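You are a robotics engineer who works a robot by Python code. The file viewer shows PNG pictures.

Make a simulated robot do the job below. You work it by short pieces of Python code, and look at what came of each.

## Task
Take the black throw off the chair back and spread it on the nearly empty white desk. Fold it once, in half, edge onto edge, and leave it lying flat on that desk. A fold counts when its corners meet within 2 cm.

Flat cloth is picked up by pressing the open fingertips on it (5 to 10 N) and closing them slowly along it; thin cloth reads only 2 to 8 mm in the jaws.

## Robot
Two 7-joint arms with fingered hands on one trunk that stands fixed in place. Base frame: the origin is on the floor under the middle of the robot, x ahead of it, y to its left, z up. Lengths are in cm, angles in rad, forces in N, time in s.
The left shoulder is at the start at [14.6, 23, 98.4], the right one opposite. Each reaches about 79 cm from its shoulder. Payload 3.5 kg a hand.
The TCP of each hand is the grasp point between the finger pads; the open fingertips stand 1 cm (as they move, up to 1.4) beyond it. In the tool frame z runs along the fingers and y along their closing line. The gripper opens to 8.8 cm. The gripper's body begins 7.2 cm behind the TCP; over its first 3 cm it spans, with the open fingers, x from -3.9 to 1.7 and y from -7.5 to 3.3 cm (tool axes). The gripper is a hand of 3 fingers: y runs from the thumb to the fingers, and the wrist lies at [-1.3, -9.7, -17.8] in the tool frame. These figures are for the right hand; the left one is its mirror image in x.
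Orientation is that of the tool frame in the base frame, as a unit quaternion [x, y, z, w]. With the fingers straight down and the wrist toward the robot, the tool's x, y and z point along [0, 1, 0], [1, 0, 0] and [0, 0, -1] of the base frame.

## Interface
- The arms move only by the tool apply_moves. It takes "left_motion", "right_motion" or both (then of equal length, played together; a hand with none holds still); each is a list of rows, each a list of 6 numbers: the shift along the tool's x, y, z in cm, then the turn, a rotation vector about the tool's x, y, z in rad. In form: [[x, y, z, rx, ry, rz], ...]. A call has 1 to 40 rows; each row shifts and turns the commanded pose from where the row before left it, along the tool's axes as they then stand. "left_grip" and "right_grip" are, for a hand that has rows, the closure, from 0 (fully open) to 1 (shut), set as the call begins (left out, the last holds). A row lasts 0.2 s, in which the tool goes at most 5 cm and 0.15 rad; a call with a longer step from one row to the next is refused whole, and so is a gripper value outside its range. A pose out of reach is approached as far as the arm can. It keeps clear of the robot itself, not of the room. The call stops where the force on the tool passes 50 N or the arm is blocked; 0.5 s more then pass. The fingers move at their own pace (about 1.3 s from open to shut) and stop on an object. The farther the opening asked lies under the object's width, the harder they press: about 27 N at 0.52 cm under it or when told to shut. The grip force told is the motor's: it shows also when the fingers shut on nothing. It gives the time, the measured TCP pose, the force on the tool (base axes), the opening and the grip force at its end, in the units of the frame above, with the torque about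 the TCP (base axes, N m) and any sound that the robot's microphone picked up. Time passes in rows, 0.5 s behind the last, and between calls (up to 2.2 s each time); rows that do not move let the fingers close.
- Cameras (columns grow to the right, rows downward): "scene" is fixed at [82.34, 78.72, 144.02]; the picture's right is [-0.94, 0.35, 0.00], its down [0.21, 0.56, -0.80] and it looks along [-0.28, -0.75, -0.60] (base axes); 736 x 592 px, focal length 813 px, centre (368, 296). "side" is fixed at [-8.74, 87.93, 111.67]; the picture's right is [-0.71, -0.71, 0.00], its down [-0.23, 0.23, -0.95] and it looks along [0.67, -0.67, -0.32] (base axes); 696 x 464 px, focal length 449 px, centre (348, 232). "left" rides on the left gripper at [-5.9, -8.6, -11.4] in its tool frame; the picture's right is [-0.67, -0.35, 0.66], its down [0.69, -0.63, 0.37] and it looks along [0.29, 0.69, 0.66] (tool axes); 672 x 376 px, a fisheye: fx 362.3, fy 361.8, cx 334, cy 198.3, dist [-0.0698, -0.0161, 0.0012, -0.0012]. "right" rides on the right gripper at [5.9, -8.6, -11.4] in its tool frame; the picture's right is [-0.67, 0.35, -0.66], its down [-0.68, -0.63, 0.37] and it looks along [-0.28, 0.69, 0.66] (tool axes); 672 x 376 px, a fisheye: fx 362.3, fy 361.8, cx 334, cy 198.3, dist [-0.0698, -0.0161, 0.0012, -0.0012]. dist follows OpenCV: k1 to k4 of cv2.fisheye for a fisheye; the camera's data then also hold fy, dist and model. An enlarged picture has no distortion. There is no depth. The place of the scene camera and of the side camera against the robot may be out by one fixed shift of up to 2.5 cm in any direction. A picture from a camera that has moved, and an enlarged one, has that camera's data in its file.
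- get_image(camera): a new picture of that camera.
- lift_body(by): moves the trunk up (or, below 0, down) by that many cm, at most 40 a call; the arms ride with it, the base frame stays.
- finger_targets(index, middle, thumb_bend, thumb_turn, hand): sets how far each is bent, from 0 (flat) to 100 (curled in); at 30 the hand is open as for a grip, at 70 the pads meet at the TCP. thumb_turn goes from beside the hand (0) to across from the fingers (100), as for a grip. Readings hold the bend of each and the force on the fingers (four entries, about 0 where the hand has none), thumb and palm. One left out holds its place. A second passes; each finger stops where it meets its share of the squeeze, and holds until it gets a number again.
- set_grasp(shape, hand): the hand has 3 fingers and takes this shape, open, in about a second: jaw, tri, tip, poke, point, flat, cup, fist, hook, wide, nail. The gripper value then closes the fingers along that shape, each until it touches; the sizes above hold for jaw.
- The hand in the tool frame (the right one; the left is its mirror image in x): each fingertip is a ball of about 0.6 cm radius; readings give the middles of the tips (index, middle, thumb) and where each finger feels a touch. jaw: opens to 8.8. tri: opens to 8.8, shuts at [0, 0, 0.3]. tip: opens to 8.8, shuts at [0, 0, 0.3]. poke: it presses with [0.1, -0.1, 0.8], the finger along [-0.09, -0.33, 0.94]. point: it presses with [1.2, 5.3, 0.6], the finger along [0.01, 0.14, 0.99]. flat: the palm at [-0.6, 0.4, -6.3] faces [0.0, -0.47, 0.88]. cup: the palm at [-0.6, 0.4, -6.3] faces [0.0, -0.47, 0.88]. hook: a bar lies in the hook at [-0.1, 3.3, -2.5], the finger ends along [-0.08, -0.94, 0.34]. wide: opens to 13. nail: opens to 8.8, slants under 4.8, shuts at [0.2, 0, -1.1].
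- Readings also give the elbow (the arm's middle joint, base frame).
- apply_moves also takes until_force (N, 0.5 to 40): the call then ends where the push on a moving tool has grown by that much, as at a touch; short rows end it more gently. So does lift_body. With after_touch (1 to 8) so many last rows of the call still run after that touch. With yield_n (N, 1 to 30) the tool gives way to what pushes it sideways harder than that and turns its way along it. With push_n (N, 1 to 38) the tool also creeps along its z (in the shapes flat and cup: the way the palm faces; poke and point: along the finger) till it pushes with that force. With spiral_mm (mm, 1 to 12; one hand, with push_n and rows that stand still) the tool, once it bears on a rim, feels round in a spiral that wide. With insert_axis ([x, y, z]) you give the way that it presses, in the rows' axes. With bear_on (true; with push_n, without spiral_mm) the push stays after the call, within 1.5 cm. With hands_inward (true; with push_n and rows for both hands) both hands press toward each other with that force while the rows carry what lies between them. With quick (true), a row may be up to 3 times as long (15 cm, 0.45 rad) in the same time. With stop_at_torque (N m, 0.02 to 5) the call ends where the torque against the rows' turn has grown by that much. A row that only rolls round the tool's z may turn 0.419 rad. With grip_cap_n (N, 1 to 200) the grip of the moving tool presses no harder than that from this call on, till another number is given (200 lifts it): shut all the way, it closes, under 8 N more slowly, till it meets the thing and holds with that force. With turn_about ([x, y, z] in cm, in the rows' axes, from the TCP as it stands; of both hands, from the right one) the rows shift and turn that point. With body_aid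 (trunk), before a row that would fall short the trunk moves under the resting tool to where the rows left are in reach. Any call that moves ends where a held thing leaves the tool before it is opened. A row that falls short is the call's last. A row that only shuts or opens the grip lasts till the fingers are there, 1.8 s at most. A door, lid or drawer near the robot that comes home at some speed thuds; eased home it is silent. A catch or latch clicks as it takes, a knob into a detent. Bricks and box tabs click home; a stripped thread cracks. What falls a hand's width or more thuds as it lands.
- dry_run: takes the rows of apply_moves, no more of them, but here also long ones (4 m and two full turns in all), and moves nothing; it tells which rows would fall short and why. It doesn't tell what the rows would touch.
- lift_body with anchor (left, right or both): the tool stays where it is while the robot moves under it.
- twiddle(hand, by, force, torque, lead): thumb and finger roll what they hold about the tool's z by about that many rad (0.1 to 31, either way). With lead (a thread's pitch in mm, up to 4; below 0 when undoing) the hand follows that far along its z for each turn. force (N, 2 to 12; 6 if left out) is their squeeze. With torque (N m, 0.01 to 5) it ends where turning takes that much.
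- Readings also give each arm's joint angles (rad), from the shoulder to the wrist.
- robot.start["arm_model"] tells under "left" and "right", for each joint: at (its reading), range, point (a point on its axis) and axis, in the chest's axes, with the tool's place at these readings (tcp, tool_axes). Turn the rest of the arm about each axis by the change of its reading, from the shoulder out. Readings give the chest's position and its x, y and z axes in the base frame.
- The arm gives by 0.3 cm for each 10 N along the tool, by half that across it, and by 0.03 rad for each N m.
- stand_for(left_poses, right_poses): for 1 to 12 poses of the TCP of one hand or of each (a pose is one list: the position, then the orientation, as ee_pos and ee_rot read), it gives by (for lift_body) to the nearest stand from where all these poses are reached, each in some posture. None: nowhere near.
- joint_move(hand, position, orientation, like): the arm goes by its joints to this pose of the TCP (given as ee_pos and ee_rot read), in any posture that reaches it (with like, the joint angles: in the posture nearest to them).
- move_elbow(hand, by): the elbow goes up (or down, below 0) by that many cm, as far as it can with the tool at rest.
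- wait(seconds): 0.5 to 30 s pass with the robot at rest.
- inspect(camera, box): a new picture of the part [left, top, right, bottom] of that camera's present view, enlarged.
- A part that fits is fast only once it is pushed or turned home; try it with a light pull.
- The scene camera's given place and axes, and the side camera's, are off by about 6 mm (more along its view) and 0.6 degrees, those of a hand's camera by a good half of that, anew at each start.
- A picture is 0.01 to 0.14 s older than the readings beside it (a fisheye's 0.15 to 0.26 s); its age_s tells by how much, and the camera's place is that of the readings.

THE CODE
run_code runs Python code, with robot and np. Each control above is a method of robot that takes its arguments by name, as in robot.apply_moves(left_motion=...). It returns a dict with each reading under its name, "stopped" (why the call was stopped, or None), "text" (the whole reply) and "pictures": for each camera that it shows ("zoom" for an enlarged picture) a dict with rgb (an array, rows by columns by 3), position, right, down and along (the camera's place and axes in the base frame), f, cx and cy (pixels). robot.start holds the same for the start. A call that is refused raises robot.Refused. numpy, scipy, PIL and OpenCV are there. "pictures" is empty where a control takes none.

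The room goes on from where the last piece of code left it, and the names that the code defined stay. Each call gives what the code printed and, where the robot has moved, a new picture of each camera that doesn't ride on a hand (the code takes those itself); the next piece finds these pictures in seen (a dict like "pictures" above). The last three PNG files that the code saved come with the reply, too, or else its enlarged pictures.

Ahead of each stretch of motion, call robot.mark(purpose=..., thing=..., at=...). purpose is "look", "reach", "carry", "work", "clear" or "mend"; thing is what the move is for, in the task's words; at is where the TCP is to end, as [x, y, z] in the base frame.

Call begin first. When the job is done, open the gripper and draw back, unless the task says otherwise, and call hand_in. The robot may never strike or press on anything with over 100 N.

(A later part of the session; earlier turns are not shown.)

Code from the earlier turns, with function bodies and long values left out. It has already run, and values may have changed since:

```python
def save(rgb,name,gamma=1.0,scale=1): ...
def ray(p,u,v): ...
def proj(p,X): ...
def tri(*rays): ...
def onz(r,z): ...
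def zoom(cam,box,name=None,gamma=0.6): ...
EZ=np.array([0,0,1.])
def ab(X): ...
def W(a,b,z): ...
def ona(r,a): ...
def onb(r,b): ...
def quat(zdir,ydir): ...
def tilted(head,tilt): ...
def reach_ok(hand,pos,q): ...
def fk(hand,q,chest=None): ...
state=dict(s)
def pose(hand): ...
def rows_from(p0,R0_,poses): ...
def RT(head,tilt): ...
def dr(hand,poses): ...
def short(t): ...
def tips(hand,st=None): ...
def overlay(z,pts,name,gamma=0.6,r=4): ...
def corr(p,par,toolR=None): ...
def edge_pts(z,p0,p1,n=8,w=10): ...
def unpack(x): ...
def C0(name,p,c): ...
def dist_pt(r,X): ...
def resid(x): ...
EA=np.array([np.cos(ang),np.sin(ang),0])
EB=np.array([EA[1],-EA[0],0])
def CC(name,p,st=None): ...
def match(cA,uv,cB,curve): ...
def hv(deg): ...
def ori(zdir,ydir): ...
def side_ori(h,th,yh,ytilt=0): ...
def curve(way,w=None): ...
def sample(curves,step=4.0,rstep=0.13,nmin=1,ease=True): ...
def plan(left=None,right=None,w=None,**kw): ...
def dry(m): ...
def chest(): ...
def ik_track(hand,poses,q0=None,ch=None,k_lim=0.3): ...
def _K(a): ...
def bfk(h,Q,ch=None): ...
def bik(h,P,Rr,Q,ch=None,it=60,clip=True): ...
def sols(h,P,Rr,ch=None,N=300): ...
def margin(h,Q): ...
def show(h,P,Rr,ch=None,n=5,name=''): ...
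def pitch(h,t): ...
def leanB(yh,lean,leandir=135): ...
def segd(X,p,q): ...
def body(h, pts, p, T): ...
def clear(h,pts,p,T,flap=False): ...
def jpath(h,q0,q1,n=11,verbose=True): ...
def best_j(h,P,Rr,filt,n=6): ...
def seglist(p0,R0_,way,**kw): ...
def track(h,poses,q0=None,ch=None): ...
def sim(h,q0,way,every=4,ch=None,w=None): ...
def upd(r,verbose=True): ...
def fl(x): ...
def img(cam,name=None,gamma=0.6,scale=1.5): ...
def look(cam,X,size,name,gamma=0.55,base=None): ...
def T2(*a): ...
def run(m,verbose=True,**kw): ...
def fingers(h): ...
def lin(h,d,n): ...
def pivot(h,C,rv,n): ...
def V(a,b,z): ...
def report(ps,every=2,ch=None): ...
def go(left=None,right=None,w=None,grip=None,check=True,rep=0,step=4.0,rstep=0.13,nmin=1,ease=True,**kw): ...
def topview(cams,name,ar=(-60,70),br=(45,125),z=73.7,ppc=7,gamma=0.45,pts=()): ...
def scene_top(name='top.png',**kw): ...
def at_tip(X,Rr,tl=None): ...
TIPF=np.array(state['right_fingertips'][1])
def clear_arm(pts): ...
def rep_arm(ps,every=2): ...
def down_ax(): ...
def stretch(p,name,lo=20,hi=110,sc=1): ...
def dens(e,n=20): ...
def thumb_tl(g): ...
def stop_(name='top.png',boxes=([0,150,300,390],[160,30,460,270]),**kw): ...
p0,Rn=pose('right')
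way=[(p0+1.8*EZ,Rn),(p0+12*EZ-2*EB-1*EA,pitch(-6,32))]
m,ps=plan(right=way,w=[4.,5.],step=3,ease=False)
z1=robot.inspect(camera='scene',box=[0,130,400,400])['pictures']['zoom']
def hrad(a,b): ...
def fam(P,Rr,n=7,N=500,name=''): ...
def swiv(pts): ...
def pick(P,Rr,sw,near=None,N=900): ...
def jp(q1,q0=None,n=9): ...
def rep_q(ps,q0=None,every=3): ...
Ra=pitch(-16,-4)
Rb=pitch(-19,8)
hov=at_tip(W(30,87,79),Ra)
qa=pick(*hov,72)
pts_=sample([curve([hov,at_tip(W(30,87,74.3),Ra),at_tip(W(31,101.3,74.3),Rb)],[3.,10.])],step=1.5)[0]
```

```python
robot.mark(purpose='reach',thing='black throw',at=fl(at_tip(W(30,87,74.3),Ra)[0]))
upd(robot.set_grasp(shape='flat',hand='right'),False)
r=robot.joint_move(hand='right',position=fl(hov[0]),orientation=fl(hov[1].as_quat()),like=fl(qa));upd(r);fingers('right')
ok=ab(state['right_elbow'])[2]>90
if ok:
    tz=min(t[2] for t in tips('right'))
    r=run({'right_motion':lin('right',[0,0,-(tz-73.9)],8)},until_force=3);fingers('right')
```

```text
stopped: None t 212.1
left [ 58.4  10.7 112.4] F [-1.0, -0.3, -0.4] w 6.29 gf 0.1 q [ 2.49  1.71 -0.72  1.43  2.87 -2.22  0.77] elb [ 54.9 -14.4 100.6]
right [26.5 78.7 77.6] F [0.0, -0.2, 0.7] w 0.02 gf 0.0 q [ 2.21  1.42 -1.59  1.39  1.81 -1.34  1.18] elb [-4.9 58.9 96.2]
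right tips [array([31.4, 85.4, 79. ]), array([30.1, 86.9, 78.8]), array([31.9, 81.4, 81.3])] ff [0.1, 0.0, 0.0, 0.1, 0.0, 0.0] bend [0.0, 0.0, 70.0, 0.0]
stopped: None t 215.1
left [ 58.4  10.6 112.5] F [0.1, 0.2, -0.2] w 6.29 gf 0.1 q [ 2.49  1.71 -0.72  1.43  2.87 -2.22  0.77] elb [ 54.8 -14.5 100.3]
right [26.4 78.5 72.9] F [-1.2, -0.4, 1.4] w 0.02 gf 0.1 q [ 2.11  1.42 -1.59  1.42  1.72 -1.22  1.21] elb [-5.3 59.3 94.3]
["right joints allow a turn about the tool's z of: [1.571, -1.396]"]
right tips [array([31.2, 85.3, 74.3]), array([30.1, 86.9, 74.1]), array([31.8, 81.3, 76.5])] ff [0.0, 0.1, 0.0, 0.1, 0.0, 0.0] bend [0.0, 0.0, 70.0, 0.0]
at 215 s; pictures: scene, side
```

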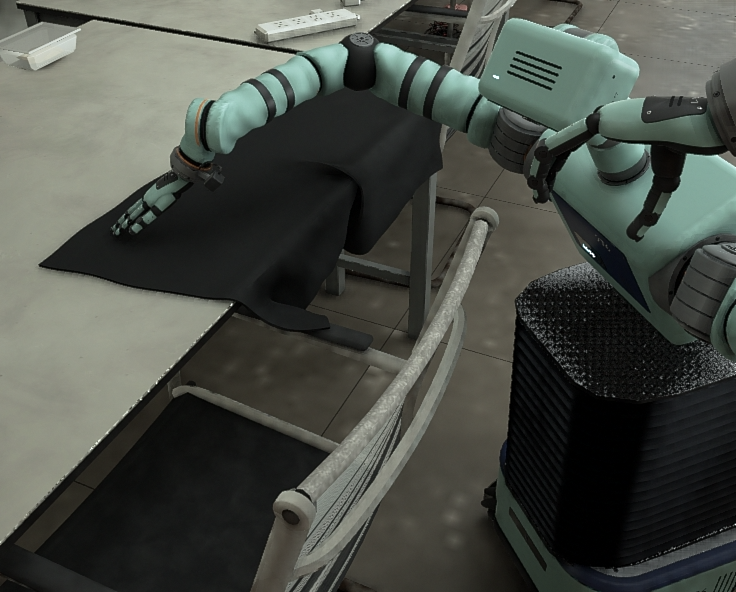

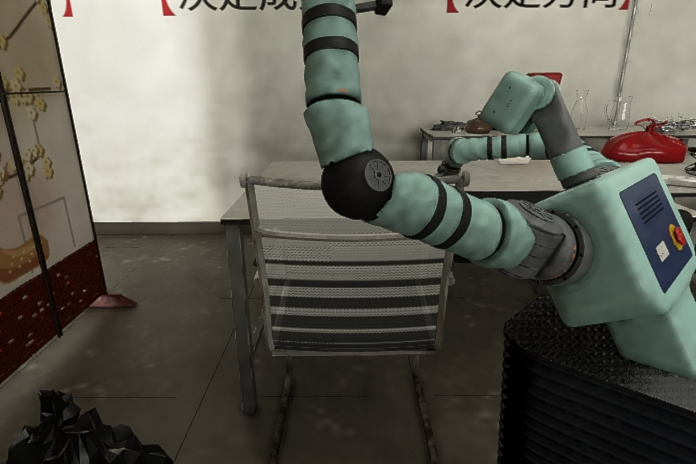

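```python
zt=tips('right')[1][2]
end=at_tip(W(31,101,zt),Rb)
mid=at_tip(W(30.5,94,zt),pitch(-17.5,2))
robot.mark(purpose='work',thing='black throw',at=fl(end[0]))
m,ps=plan(right=[mid,end],step=1.1);rep_q(ps,every=5);dry(m)
rows=[[0]*6]*3+m['right_motion']
r=run({'right_motion':rows},push_n=5,insert_axis=down_ax());fingers('right')
cs=stop_()
z1=robot.inspect(camera='scene',box=[0,100,420,400])['pictures']['zoom'];stretch(z1,'a.png',5,70,1.3)
```

```text
4 [26.9 82.5 72.4] el [-3. 60. 93.] sw75 [ 2.07  1.34 -1.58  1.25  1.68 -1.12  1.1 ] e0.0 desk 11.2 chair 10.9
9 [27.5 87.8 71.7] el [-0. 60. 91.] sw75 [ 2.01  1.23 -1.55  0.97  1.67 -0.99  0.92] e0.0 desk 9.8 chair 14.7
14 [28.  92.2 71.1] el [ 4. 59. 89.] sw77 [ 1.96  1.08 -1.49  0.61  1.72 -0.89  0.67] e0.0 desk 8.5 chair 16.1
15 [28.1 92.8 71.1] el [ 5. 59. 89.] sw78 [ 1.96  1.04 -1.48  0.53  1.74 -0.88  0.61] e0.0 desk 8.3 chair 16.3
16 rows: ['every row is in reach']
stopped: None t 219.6
left [ 58.3  10.6 112.5] F [-0.2, -1.6, 0.2] w 6.29 gf 0.0 q [ 2.49  1.71 -0.72  1.43  2.87 -2.22  0.78] elb [ 54.8 -14.5 100.3]
right [28.2 93.1 70.7] F [0.4, -0.4, 0.4] w 0.02 gf 0.1 q [ 1.95  1.03 -1.43  0.5   1.74 -0.9   0.58] elb [ 5.4 58.5 88.8]
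["right joints allow a turn about the tool's z of: [0.349, -0.175]"]
right tips [array([32.5, 99.7, 73.6]), array([ 31.3, 101.4,  73.6]), array([33.1, 95.4, 75.2])] ff [0.1, 0.1, 0.0, 0.0, 0.0, 0.0] bend [0.0, 0.0, 70.0, 0.0]
at 220 s; pictures: scene, side, top.png, a.png
```

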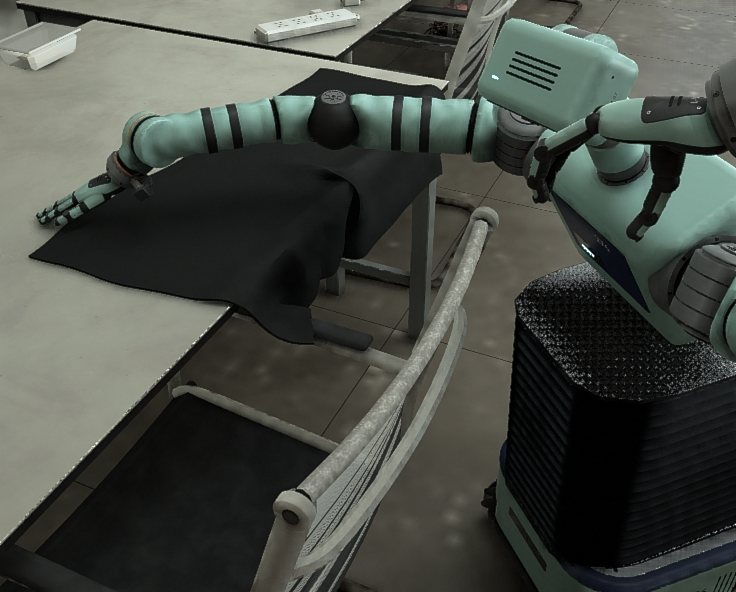

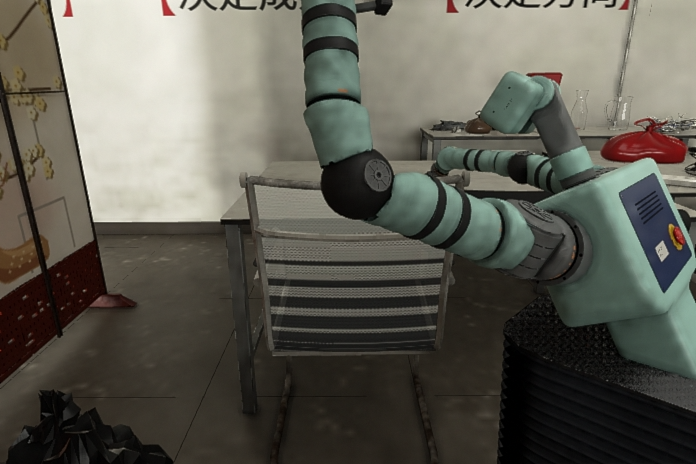

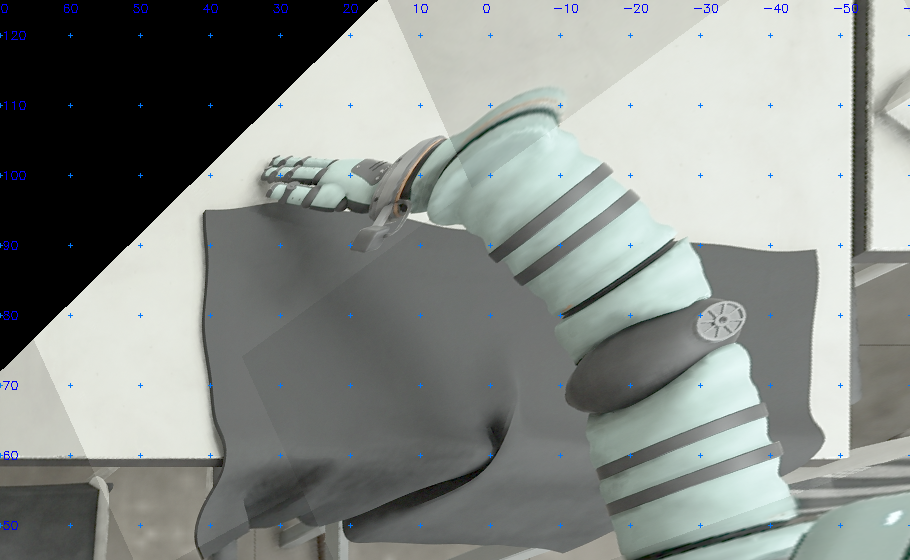

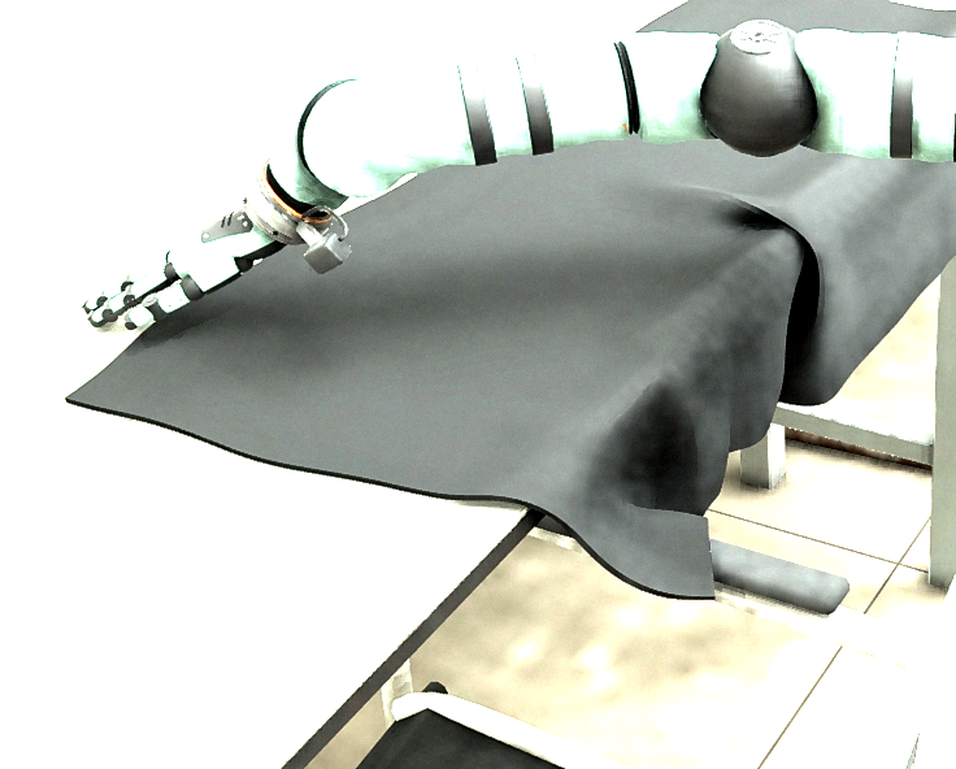

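```python
Rp=pitch(-26,1)
hov=(W(20.5,91.5,79),Rp)
p0,Rn=pose('right')
way=[(p0+3.5*EZ-0.7*EB,Rn),hov]
m,ps=plan(right=way,step=3);qh=rep_q(ps,every=2);dry(m)
pts_=sample([curve([hov,(W(20.5,91.5,74.4),Rp),(W(21,96,76),pitch(-26,20)),(W(22,102.3,76),pitch(-26,42))],[3.,5.,6.])],step=1.5)[0]
rep_q({'right':pts_},qh)
c0=CC('scene',robot.inspect(camera='scene',box=[0,120,260,300])['pictures']['zoom']);topview([c0],'top.png',ar=(0,50),br=(80,110),ppc=18)
```

```text
1 [28.2 92.3 74.4] el [ 5. 59. 90.] sw81 [ 2.01  1.07 -1.44  0.56  1.74 -0.98  0.64] e0.0 desk 11.2 chair 18.8
3 [25.2 91.7 77.6] el [ 3. 59. 92.] sw82 [ 2.07  1.15 -1.45  0.65  1.77 -1.15  0.75] e0.0 desk 13.3 chair 20.8
5 [20.5 91.5 79. ] el [-1. 60. 94.] sw83 [ 2.09  1.29 -1.46  0.77  1.81 -1.25  0.82] e0.0 desk 14.3 chair 23.1
6 rows: ['every row is in reach']
2 [20.5 91.5 74.9] el [-2. 60. 92.] sw79 [ 2.01  1.3  -1.48  0.83  1.77 -1.15  0.84] e0.0 desk 13.0 chair 21.3
5 [20.6 92.5 74.9] el [-4. 60. 92.] sw77 [ 1.99  1.35 -1.51  0.95  1.6  -0.99  0.94] e0.0 desk 12.1 chair 20.3
8 [21. 96. 76.] el [-3. 60. 91.] sw75 [ 1.96  1.35 -1.52  0.92  1.34 -0.75  1.02] e0.0 desk 10.3 chair 20.5
11 [21.4 99.  76. ] el [-2. 60. 90.] sw73 [ 1.9   1.3  -1.53  0.85  0.98 -0.53  1.23] e0.0 desk 7.2 chair 20.0
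14 [ 21.9 101.6  76. ] el [-0. 60. 87.] sw75 [ 1.82  1.21 -1.45  0.68  0.58 -0.38  1.47] e0.0 desk 4.5 chair 20.1
15 [ 22.  102.3  76. ] el [ 0. 60. 86.] sw77 [ 1.8   1.17 -1.4   0.61  0.45 -0.34  1.54] e0.0 desk 3.7 chair 20.3
at 220 s; pictures: scene, side, top.png
```

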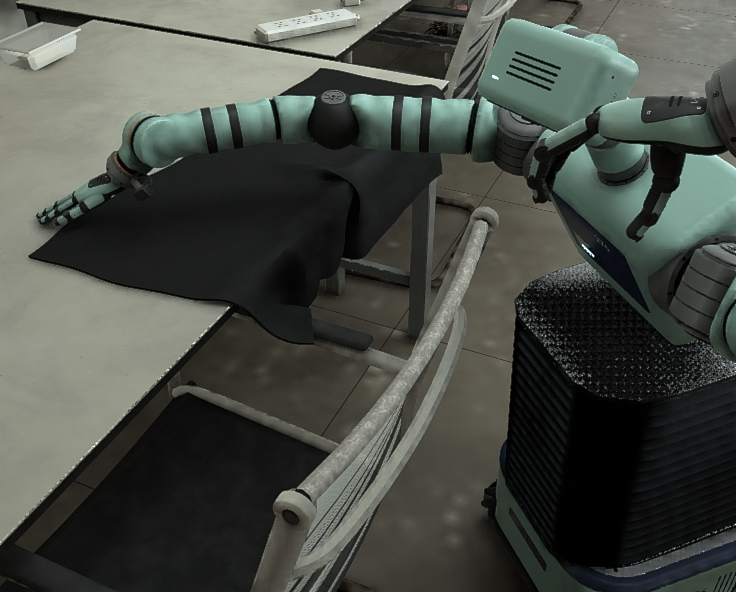

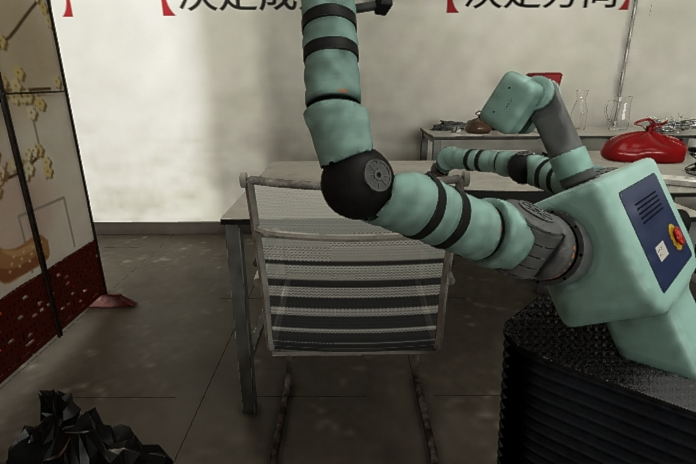

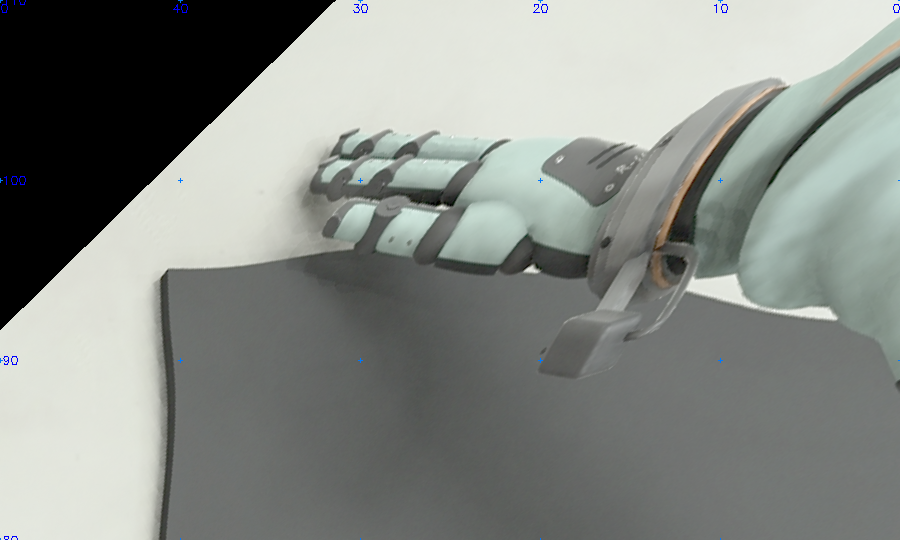

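```python
robot.mark(purpose='reach',thing='black throw',at=fl(W(20.5,91.5,74.4)))
r=go(right=way,step=3)
upd(robot.set_grasp(shape='jaw',hand='right'),False);fingers('right')
tz=min(t[2] for t in tips('right'))
r=run({'right_motion':lin('right',[0,0,-(tz-74.6)],3)+lin('right',[0,0,-1.2],4)},until_force=4,right_grip=0.0);fingers('right')
z2=robot.inspect(camera='right',box=[150,80,450,376])['pictures']['zoom'];save(z2['rgb'],'b.png',0.5,1.2)
```

```text
stopped: None t 221.9
left [ 58.3  10.6 112.5] F [0.9, 0.5, 0.2] w 6.29 gf 0.1 q [ 2.49  1.71 -0.72  1.43  2.87 -2.22  0.78] elb [ 54.8 -14.5 100.3]
right [20.4 91.3 79. ] F [0.0, 0.3, 0.2] w 0.02 gf 0.0 q [ 2.07  1.32 -1.42  0.84  1.77 -1.26  0.86] elb [-2.1 59.5 93.7]
["right joints allow a turn about the tool's z of: [0.698, -0.524]"]
right tips [array([22.5, 95.8, 78.7]), array([21.2, 96.6, 78.7]), array([19.8, 86.9, 78.5])] ff [0.1, 0.0, 0.1, 0.0, 0.0, 0.1] bend [30.0, 29.0, 33.0, 88.0]
stopped: stopped in row 7 (right hand): the force on the tool changed by as much as was asked; the commanded pose now lies on the row's line, as far along as the tool got t 226.0
left [ 58.3  10.6 112.5] F [-0.2, -0.3, -0.1] w 6.29 gf 0.0 q [ 2.49  1.71 -0.72  1.43  2.87 -2.22  0.78] elb [ 54.8 -14.5 100.3]
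right [20.5 91.3 74.2] F [0.0, 0.2, 1.5] w 8.19 gf 0.0 q [ 2.    1.33 -1.48  0.88  1.75 -1.13  0.88] elb [-2.8 59.3 91.8]
["right joints allow a turn about the tool's z of: [0.873, -0.524]", "stopped in row 7 (right hand): the force on the tool changed by as much as was asked; the commanded pose now lies on the row's line, as far along as the tool got"]
right tips [array([22.5, 95.8, 74.2]), array([21.2, 96.3, 74.1]), array([18.8, 86.4, 74. ])] ff [0.1, 0.0, 0.0, 0.0, 0.0, 0.0] bend [30.0, 30.0, 35.0, 97.0]
at 226 s; pictures: scene, side, b.png
```

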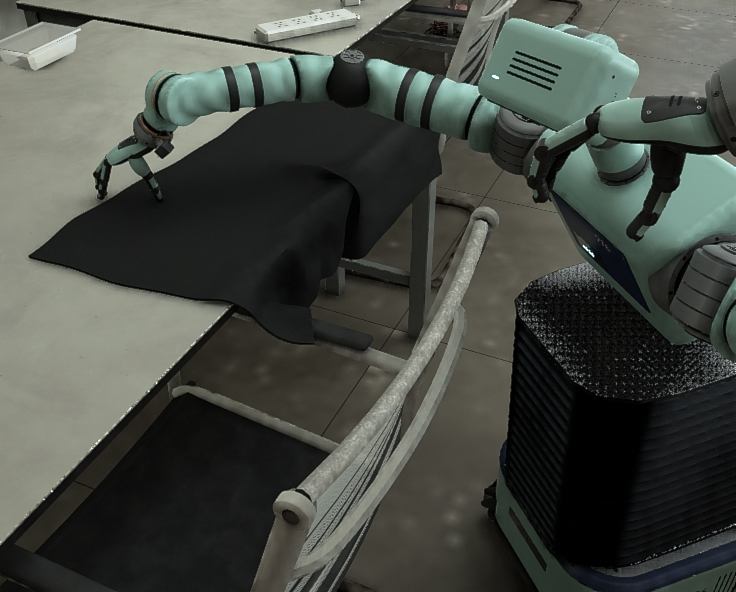

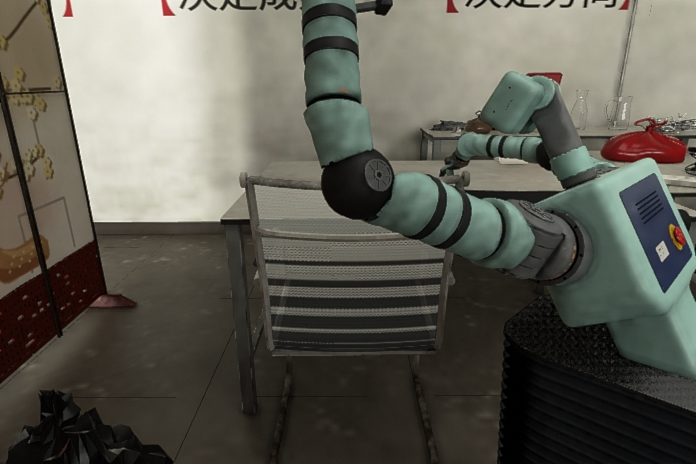

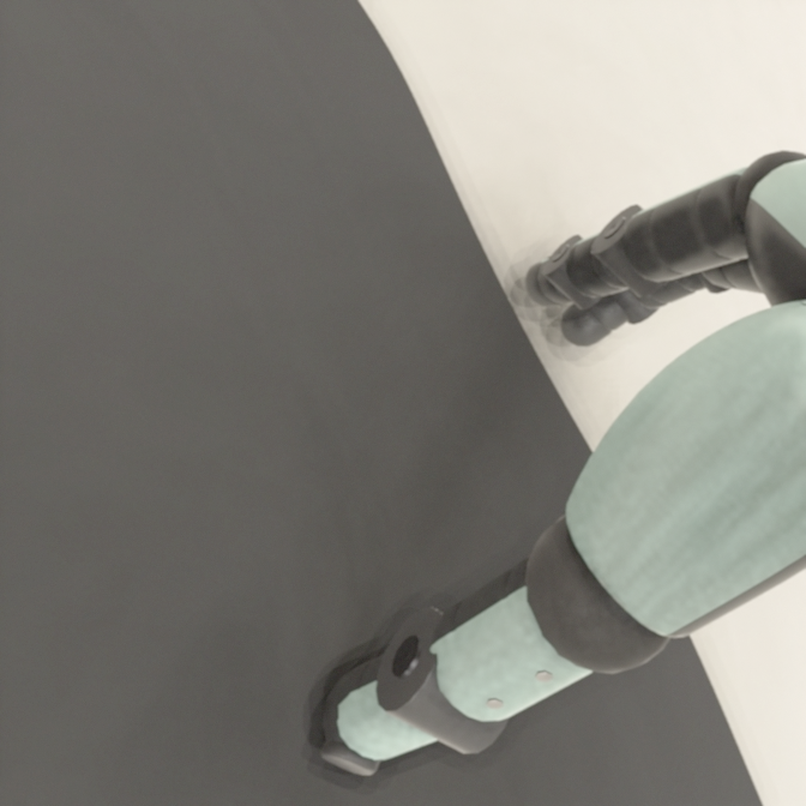

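```python
robot.mark(purpose='reach',thing='black throw',at=fl(pose('right')[0]))
r=run({'right_motion':[[0,0,0,0.012,0,0]]*2+[[0]*6]*2},push_n=7,bear_on=True);fingers('right')
r=run({'right_motion':[[0]*6]*10},push_n=7,right_grip=1.0);fingers('right')
z2=robot.inspect(camera='right',box=[180,100,450,370])['pictures']['zoom'];stretch(z2,'b.png',5,110,1.2)
z1=robot.inspect(camera='scene',box=[50,130,200,250])['pictures']['zoom'];stretch(z1,'a.png',5,90,1.2)
```

```text
stopped: None t 227.6
left [ 58.3  10.5 112.5] F [0.1, 0.8, 0.6] w 6.29 gf 0.0 q [ 2.49  1.71 -0.72  1.43  2.87 -2.22  0.77] elb [ 54.8 -14.5 100.3]
right [20.4 91.2 74. ] F [-2.8, 1.2, 5.5] w 7.86 gf 0.0 q [ 2.    1.3  -1.46  0.84  1.78 -1.16  0.84] elb [-2.  59.6 91.7]
["right joints allow a turn about the tool's z of: [0.698, -0.524]"]
right tips [array([22.4, 95.7, 73.8]), array([21.2, 96.2, 73.7]), array([18.9, 86.6, 74. ])] ff [0.0, 1.0, 0.0, 0.1, 0.1, 0.1] bend [30.0, 30.0, 38.0, 97.0]
stopped: None t 230.2
left [ 58.4  10.5 112.5] F [0.3, 0.7, -0.7] w 6.29 gf 0.1 q [ 2.49  1.71 -0.72  1.43  2.87 -2.22  0.77] elb [ 54.8 -14.5 100.3]
right [20.5 91.3 74.1] F [-0.6, 0.7, 6.0] w 4.34 gf 0.0 q [ 2.    1.3  -1.46  0.83  1.79 -1.17  0.84] elb [-2.  60.  91.7]
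["right joints allow a turn about the tool's z of: [0.698, -0.524]"]
right tips [array([21.5, 92.5, 73.7]), array([20.1, 92.8, 73.8]), array([19.1, 87.1, 74. ])] ff [0.0, 0.0, 0.1, 0.0, 0.1, 0.1] bend [62.0, 63.0, 37.0, 98.0]
at 232 s; pictures: scene, side, b.png, a.png
```

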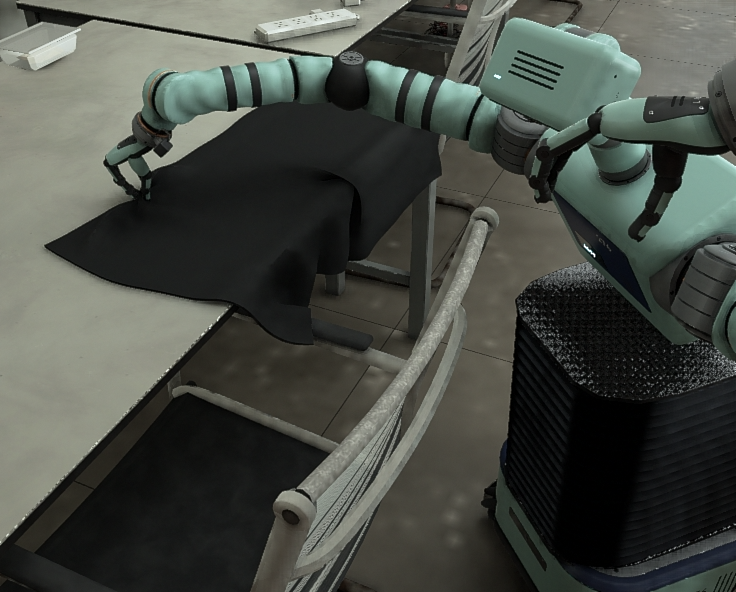

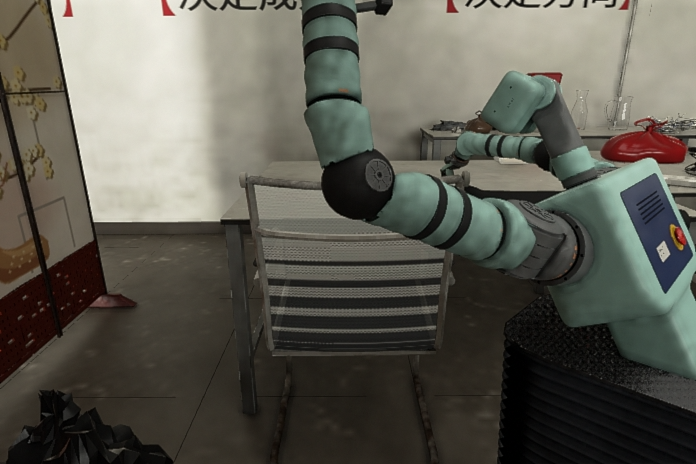

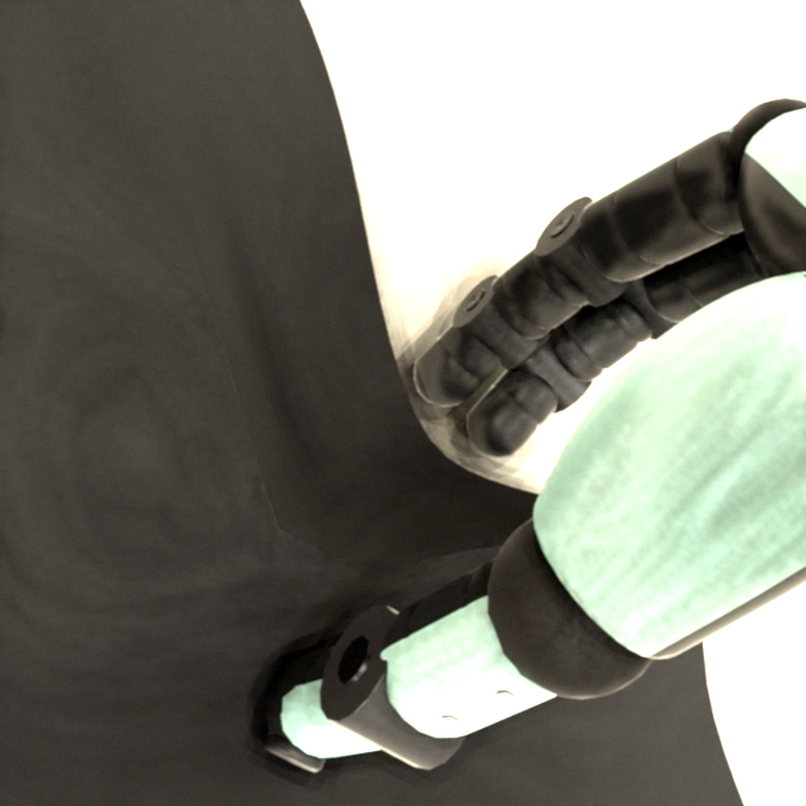

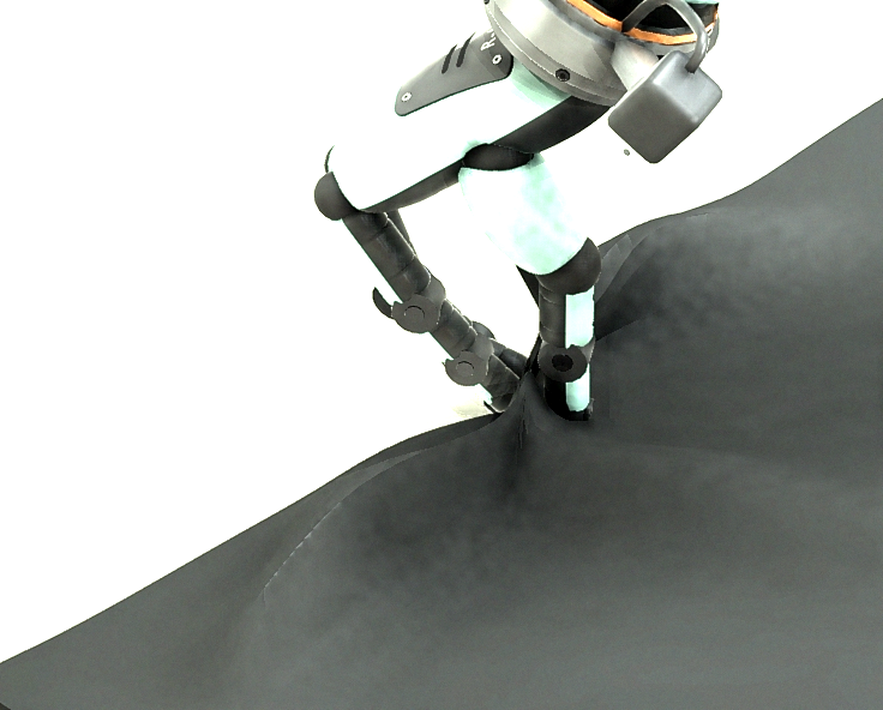

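```python
r=run({'right_motion':[[0,0,-0.1,0,0,0]]+[[0]*6]*3},right_grip=1.0);fingers('right')
z2=robot.inspect(camera='right',box=[180,100,450,370])['pictures']['zoom'];stretch(z2,'b.png',5,110,1.2)
z1=robot.inspect(camera='scene',box=[90,150,190,230])['pictures']['zoom'];stretch(z1,'a.png',5,90,1.2)
```

```text
stopped: None t 234.1
left [ 58.3  10.4 112.4] F [-1.0, -0.7, 0.5] w 6.29 gf 0.1 q [ 2.49  1.71 -0.72  1.43  2.87 -2.22  0.77] elb [ 54.6 -14.6 100.5]
right [20.4 91.2 74.2] F [-3.4, -0.5, 6.2] w 0.0 gf 26.7 q [ 2.    1.3  -1.46  0.83  1.78 -1.16  0.84] elb [-2.  59.8 91.6]
["right joints allow a turn about the tool's z of: [0.698, -0.524]"]
right tips [array([20.5, 90.2, 74.5]), array([19.4, 90.7, 74.3]), array([19.7, 88.7, 73.9])] ff [0.0, 0.0, 0.0, 0.0, 0.0, 0.0] bend [75.0, 75.0, 55.0, 100.0]
at 234 s; pictures: scene, side, b.png, a.png
```

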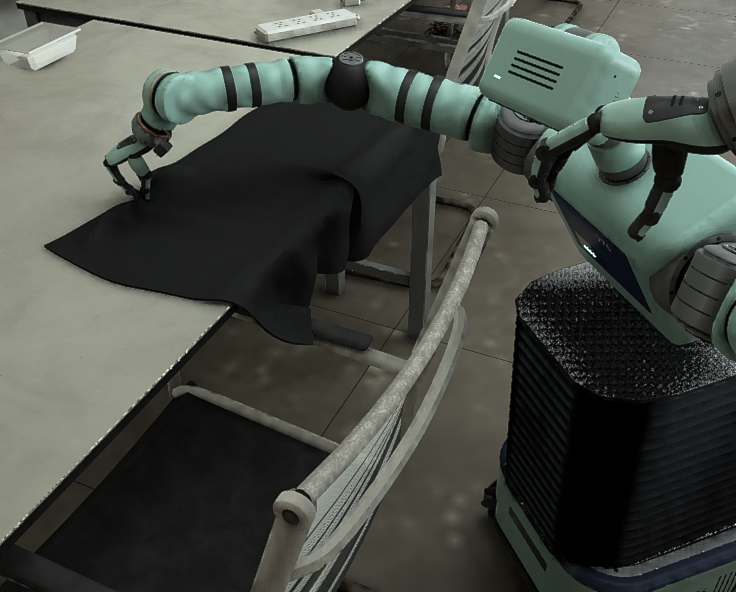

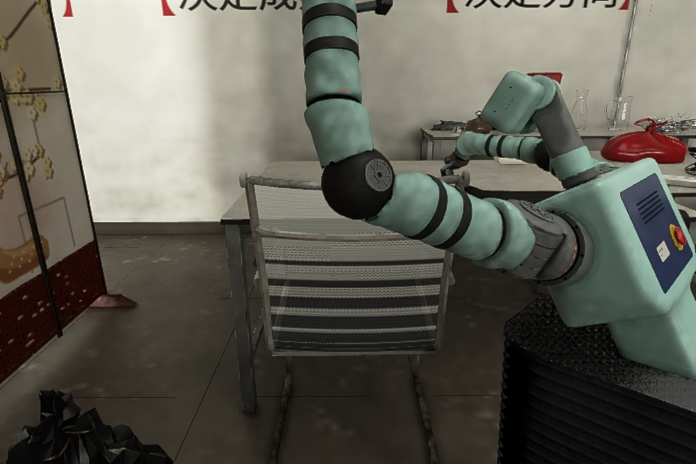

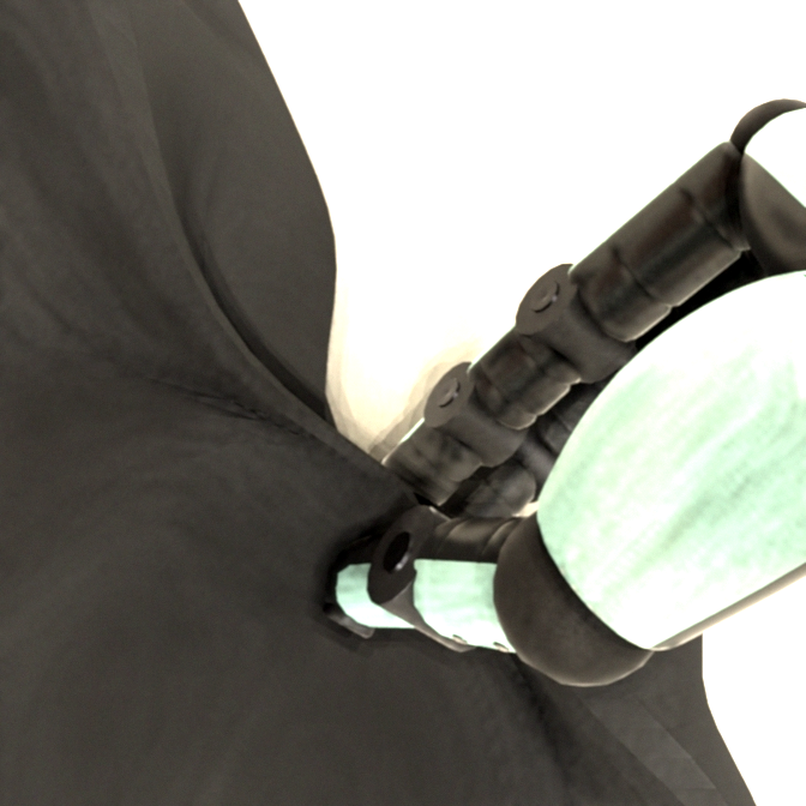

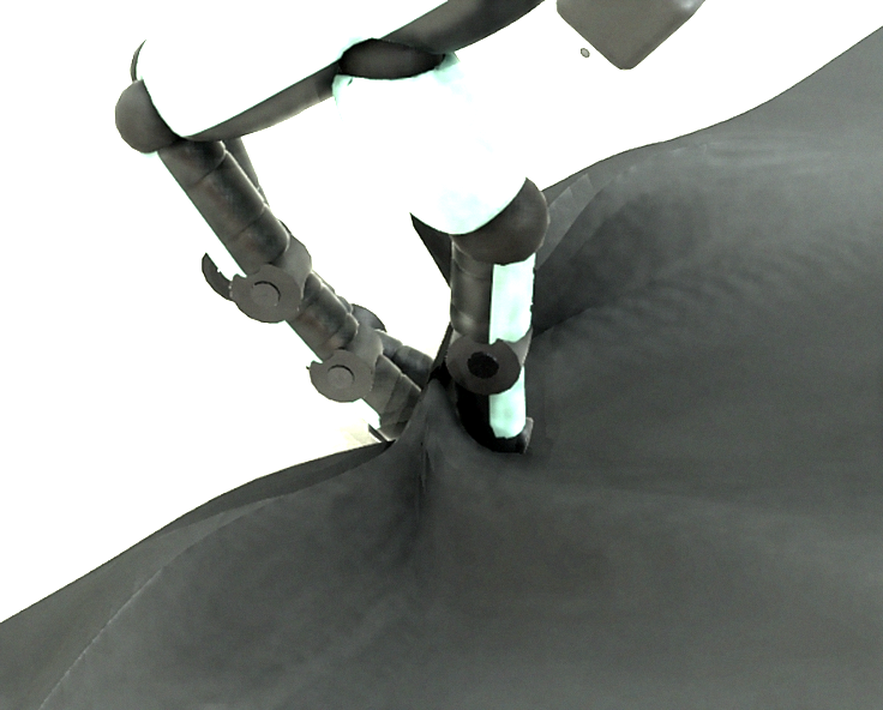

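```python
way=[(W(20.6,92,75.8),pitch(-26,4)),(W(21.5,96.5,76.6),pitch(-26,20)),(W(23,102.2,76.6),pitch(-25,40))]
robot.mark(purpose='work',thing='black throw',at=fl(way[-1][0]))
m,ps=plan(right=way,step=1.2);rep_q(ps,every=4)
r=go(right=way,step=1.2);fingers('right')
cs=stop_()
z1=robot.inspect(camera='scene',box=[0,100,420,400])['pictures']['zoom'];stretch(z1,'a.png',5,70,1.3)
```

```text
3 [20.9 93.8 76.3] el [-2. 60. 92.] sw78 [ 2.    1.31 -1.48  0.86  1.59 -0.96  0.88] e0.0 desk 12.9 chair 21.5
7 [21.9 98.  76.6] el [-2. 60. 90.] sw75 [ 1.95  1.27 -1.52  0.78  1.26 -0.62  0.99] e0.0 desk 9.5 chair 20.8
11 [ 22.8 101.6  76.6] el [ 2. 60. 88.] sw73 [ 1.88  1.15 -1.51  0.56  0.86 -0.33  1.2 ] e0.0 desk 5.7 chair 20.6
12 [ 23.  102.2  76.6] el [ 3. 59. 87.] sw73 [ 1.86  1.1  -1.5   0.47  0.79 -0.27  1.23] e0.0 desk 5.0 chair 20.6
stopped: None t 237.3
left [ 58.3  10.5 112.4] F [-0.2, -0.1, -0.4] w 6.29 gf 0.0 q [ 2.49  1.71 -0.72  1.43  2.87 -2.22  0.77] elb [ 54.7 -14.6 100.5]
right [ 22.9 102.4  76.2] F [-1.6, 0.0, 2.3] w 0.0 gf 26.9 q [ 1.84  1.14 -1.43  0.54  0.73 -0.3   1.25] elb [ 1.7 59.4 87.1]
["right joints allow a turn about the tool's z of: [0.524, 0.0]"]
right tips [array([ 23.1, 101.9,  75.9]), array([ 21.9, 102.3,  75.7]), array([ 22.4, 100.8,  74.5])] ff [0.1, 0.1, 0.1, 0.0, 0.0, 0.0] bend [73.0, 74.0, 55.0, 100.0]
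at 239 s; pictures: scene, side, top.png, a.png
```

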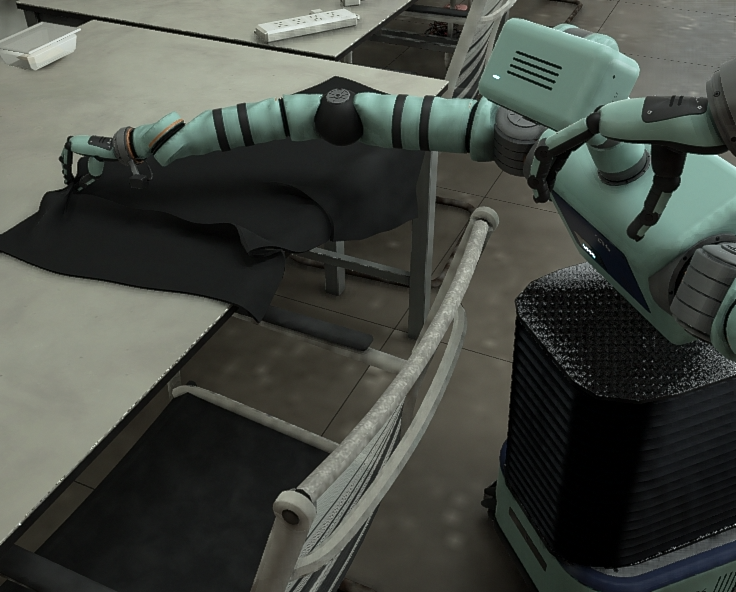

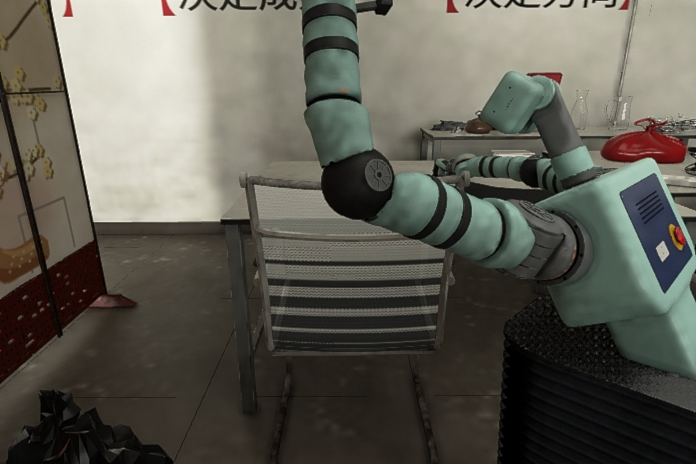

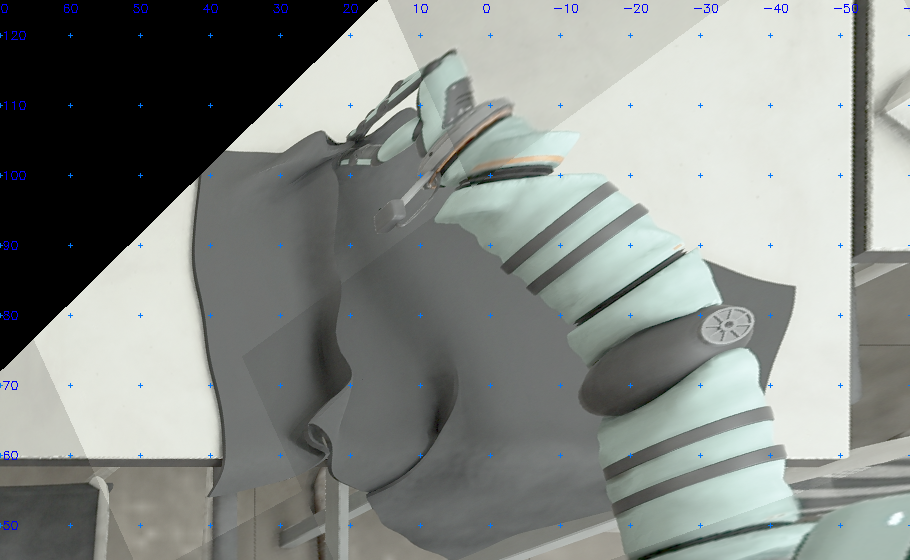

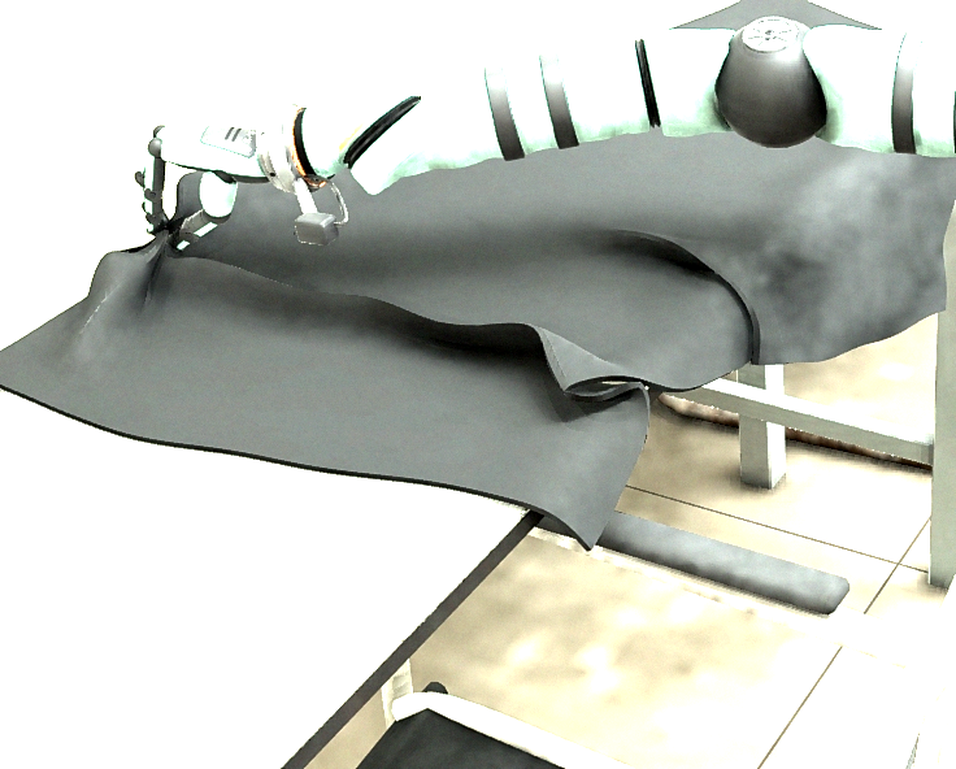

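```python
p0,Rn=pose('right')
Rq=pitch(-62,0)
way=[(p0+1.6*EZ,Rn),(W(19,99,84),pitch(-28,30)),(W(-5,92,86),pitch(-46,12)),(W(-27,85,80),Rq)]
m,ps=plan(right=way,w=[3.,3.,6.,6.],step=4.2);qh=rep_q(ps,every=3);dry(m)
pts_=sample([curve([way[-1],(W(-27,85,74.2),Rq),(W(-29,93,76),pitch(-64,15)),(W(-31,101.5,76.5),pitch(-66,40))],[3.,5.,6.])],step=1.5)[0]
rep_q({'right':pts_},qh)
fam(W(-27,85,74.2),Rq)
```

```text
2 [ 22.9 102.4  76.8] el [ 3. 59. 87.] sw74 [ 1.87  1.09 -1.49  0.44  0.87 -0.26  1.13] e0.0 desk 5.2 chair 21.0
5 [ 22.6 102.2  78.9] el [ 2. 60. 89.] sw74 [ 1.93  1.13 -1.53  0.49  1.07 -0.34  0.98] e0.0 desk 8.0 chair 22.5
8 [19. 99. 84.] el [-4. 60. 93.] sw79 [ 2.05  1.37 -1.51  0.86  1.23 -0.69  1.01] e0.0 desk 14.1 chair 26.6
11 [10.5 95.8 85.3] el [-11.  58.  95.] sw81 [ 2.11  1.62 -1.51  1.13  1.35 -0.98  1.13] e0.0 desk 16.1 chair 30.6
14 [-1.4 93.  86. ] el [-18.  55.  96.] sw85 [ 2.14  1.87 -1.51  1.25  1.54 -1.17  1.08] e0.0 desk 17.5 chair 34.0
17 [-11.   90.2  85.5] el [-22.  52.  96.] sw87 [ 2.14  2.04 -1.51  1.28  1.67 -1.28  1.03] e0.0 desk 18.1 chair 35.0
20 [-18.9  87.6  83.4] el [-25.  49.  96.] sw85 [ 2.12  2.18 -1.57  1.27  1.76 -1.29  0.97] e0.0 desk 18.2 chair 35.7
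23 [-25.3  85.6  80.8] el [-27.  47.  95.] sw82 [ 2.11  2.26 -1.65  1.22  1.82 -1.26  0.9 ] e0.0 desk 17.6 chair 36.0
24 [-27.  85.  80.] el [-27.  47.  95.] sw81 [ 2.11  2.28 -1.68  1.2   1.84 -1.25  0.87] e0.0 desk 17.3 chair 36.1
25 rows: ['every row is in reach']
2 [-27.   85.   76.7] el [-27.  47.  95.] sw76 [ 2.11  2.28 -1.79  1.24  1.82 -1.13  0.88] e0.0 desk 15.5 chair 36.1
5 [-27.   85.   74.3] el [-27.  47.  95.] sw72 [ 2.11  2.28 -1.87  1.26  1.79 -1.03  0.88] e0.0 desk 13.1 chair 36.1
8 [-27.3  86.2  74.5] el [-27.  47.  95.] sw71 [ 2.1   2.27 -1.88  1.27  1.7  -0.95  0.93] e0.0 desk 12.5 chair 36.1
11 [-28.2  89.9  75.4] el [-26.  49.  95.] sw68 [ 2.12  2.19 -1.94  1.12  1.65 -0.82  0.89] e0.0 desk 12.3 chair 35.8
14 [-29.1  93.4  76. ] el [-24.  51.  94.] sw62 [ 2.12  2.08 -2.04  0.96  1.64 -0.64  0.86] e0.0 desk 11.4 chair 35.4
17 [-29.8  96.2  76.3] el [-22.  53.  94.] sw53 [ 2.06  2.   -2.13  0.88  1.49 -0.43  1.01] e0.0 desk 9.6 chair 35.0
20 [-30.3  98.5  76.4] el [-20.  54.  94.] sw41 [ 1.96  1.9  -2.23  0.77  1.23 -0.26  1.34] e0.0 desk 7.7 chair 34.6
23 [-30.8 100.5  76.5] el [-18.  56.  92.] sw31 [ 1.75  1.79 -2.19  0.65  0.76 -0.17  1.94] e0.0 desk 5.9 chair 34.4
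25 [-31.  101.5  76.5] el [-17.  57.  90.] sw28 [ 1.56  1.73 -2.05  0.55  0.53 -0.16  2.21] e0.0 desk 4.9 chair 34.3
 [-27.   85.   74.2] 176
   sw  21 [ 0.52  2.31 -1.17  1.25  2.86 -0.49  0.27] el [-18.  50. 103.] m 0.0 desk 13.0
   sw  45 [ 1.21  2.25 -1.46  1.26  2.21 -0.69  0.7 ] el [-24.  48. 101.] m 0.32 desk 13.0
   sw  70 [-1.15  1.58  1.31  1.19  1.84 -0.98  0.92] el [-28.  47.  96.] m 0.0 desk 13.0
   sw  96 [-0.48  1.48  1.09  1.21  1.6  -1.34  0.98] el [-30.  47.  89.] m 0.67 desk 11.2
   sw -92 [ 1.97  1.07  1.82  1.26 -0.73 -1.42 -0.47] el [-1. 60. 90.] m 0.75 desk 10.9
   sw -68 [ 2.28  1.14  1.94  1.25 -1.12 -1.12 -0.66] el [-2. 59. 96.] m 0.63 desk 13.0
   sw -45 [ 2.57  1.23  2.03  1.24 -1.49 -0.84 -0.74] el [ -5.  57. 101.] m 0.4 desk 13.0
at 239 s; pictures: scene, side
```

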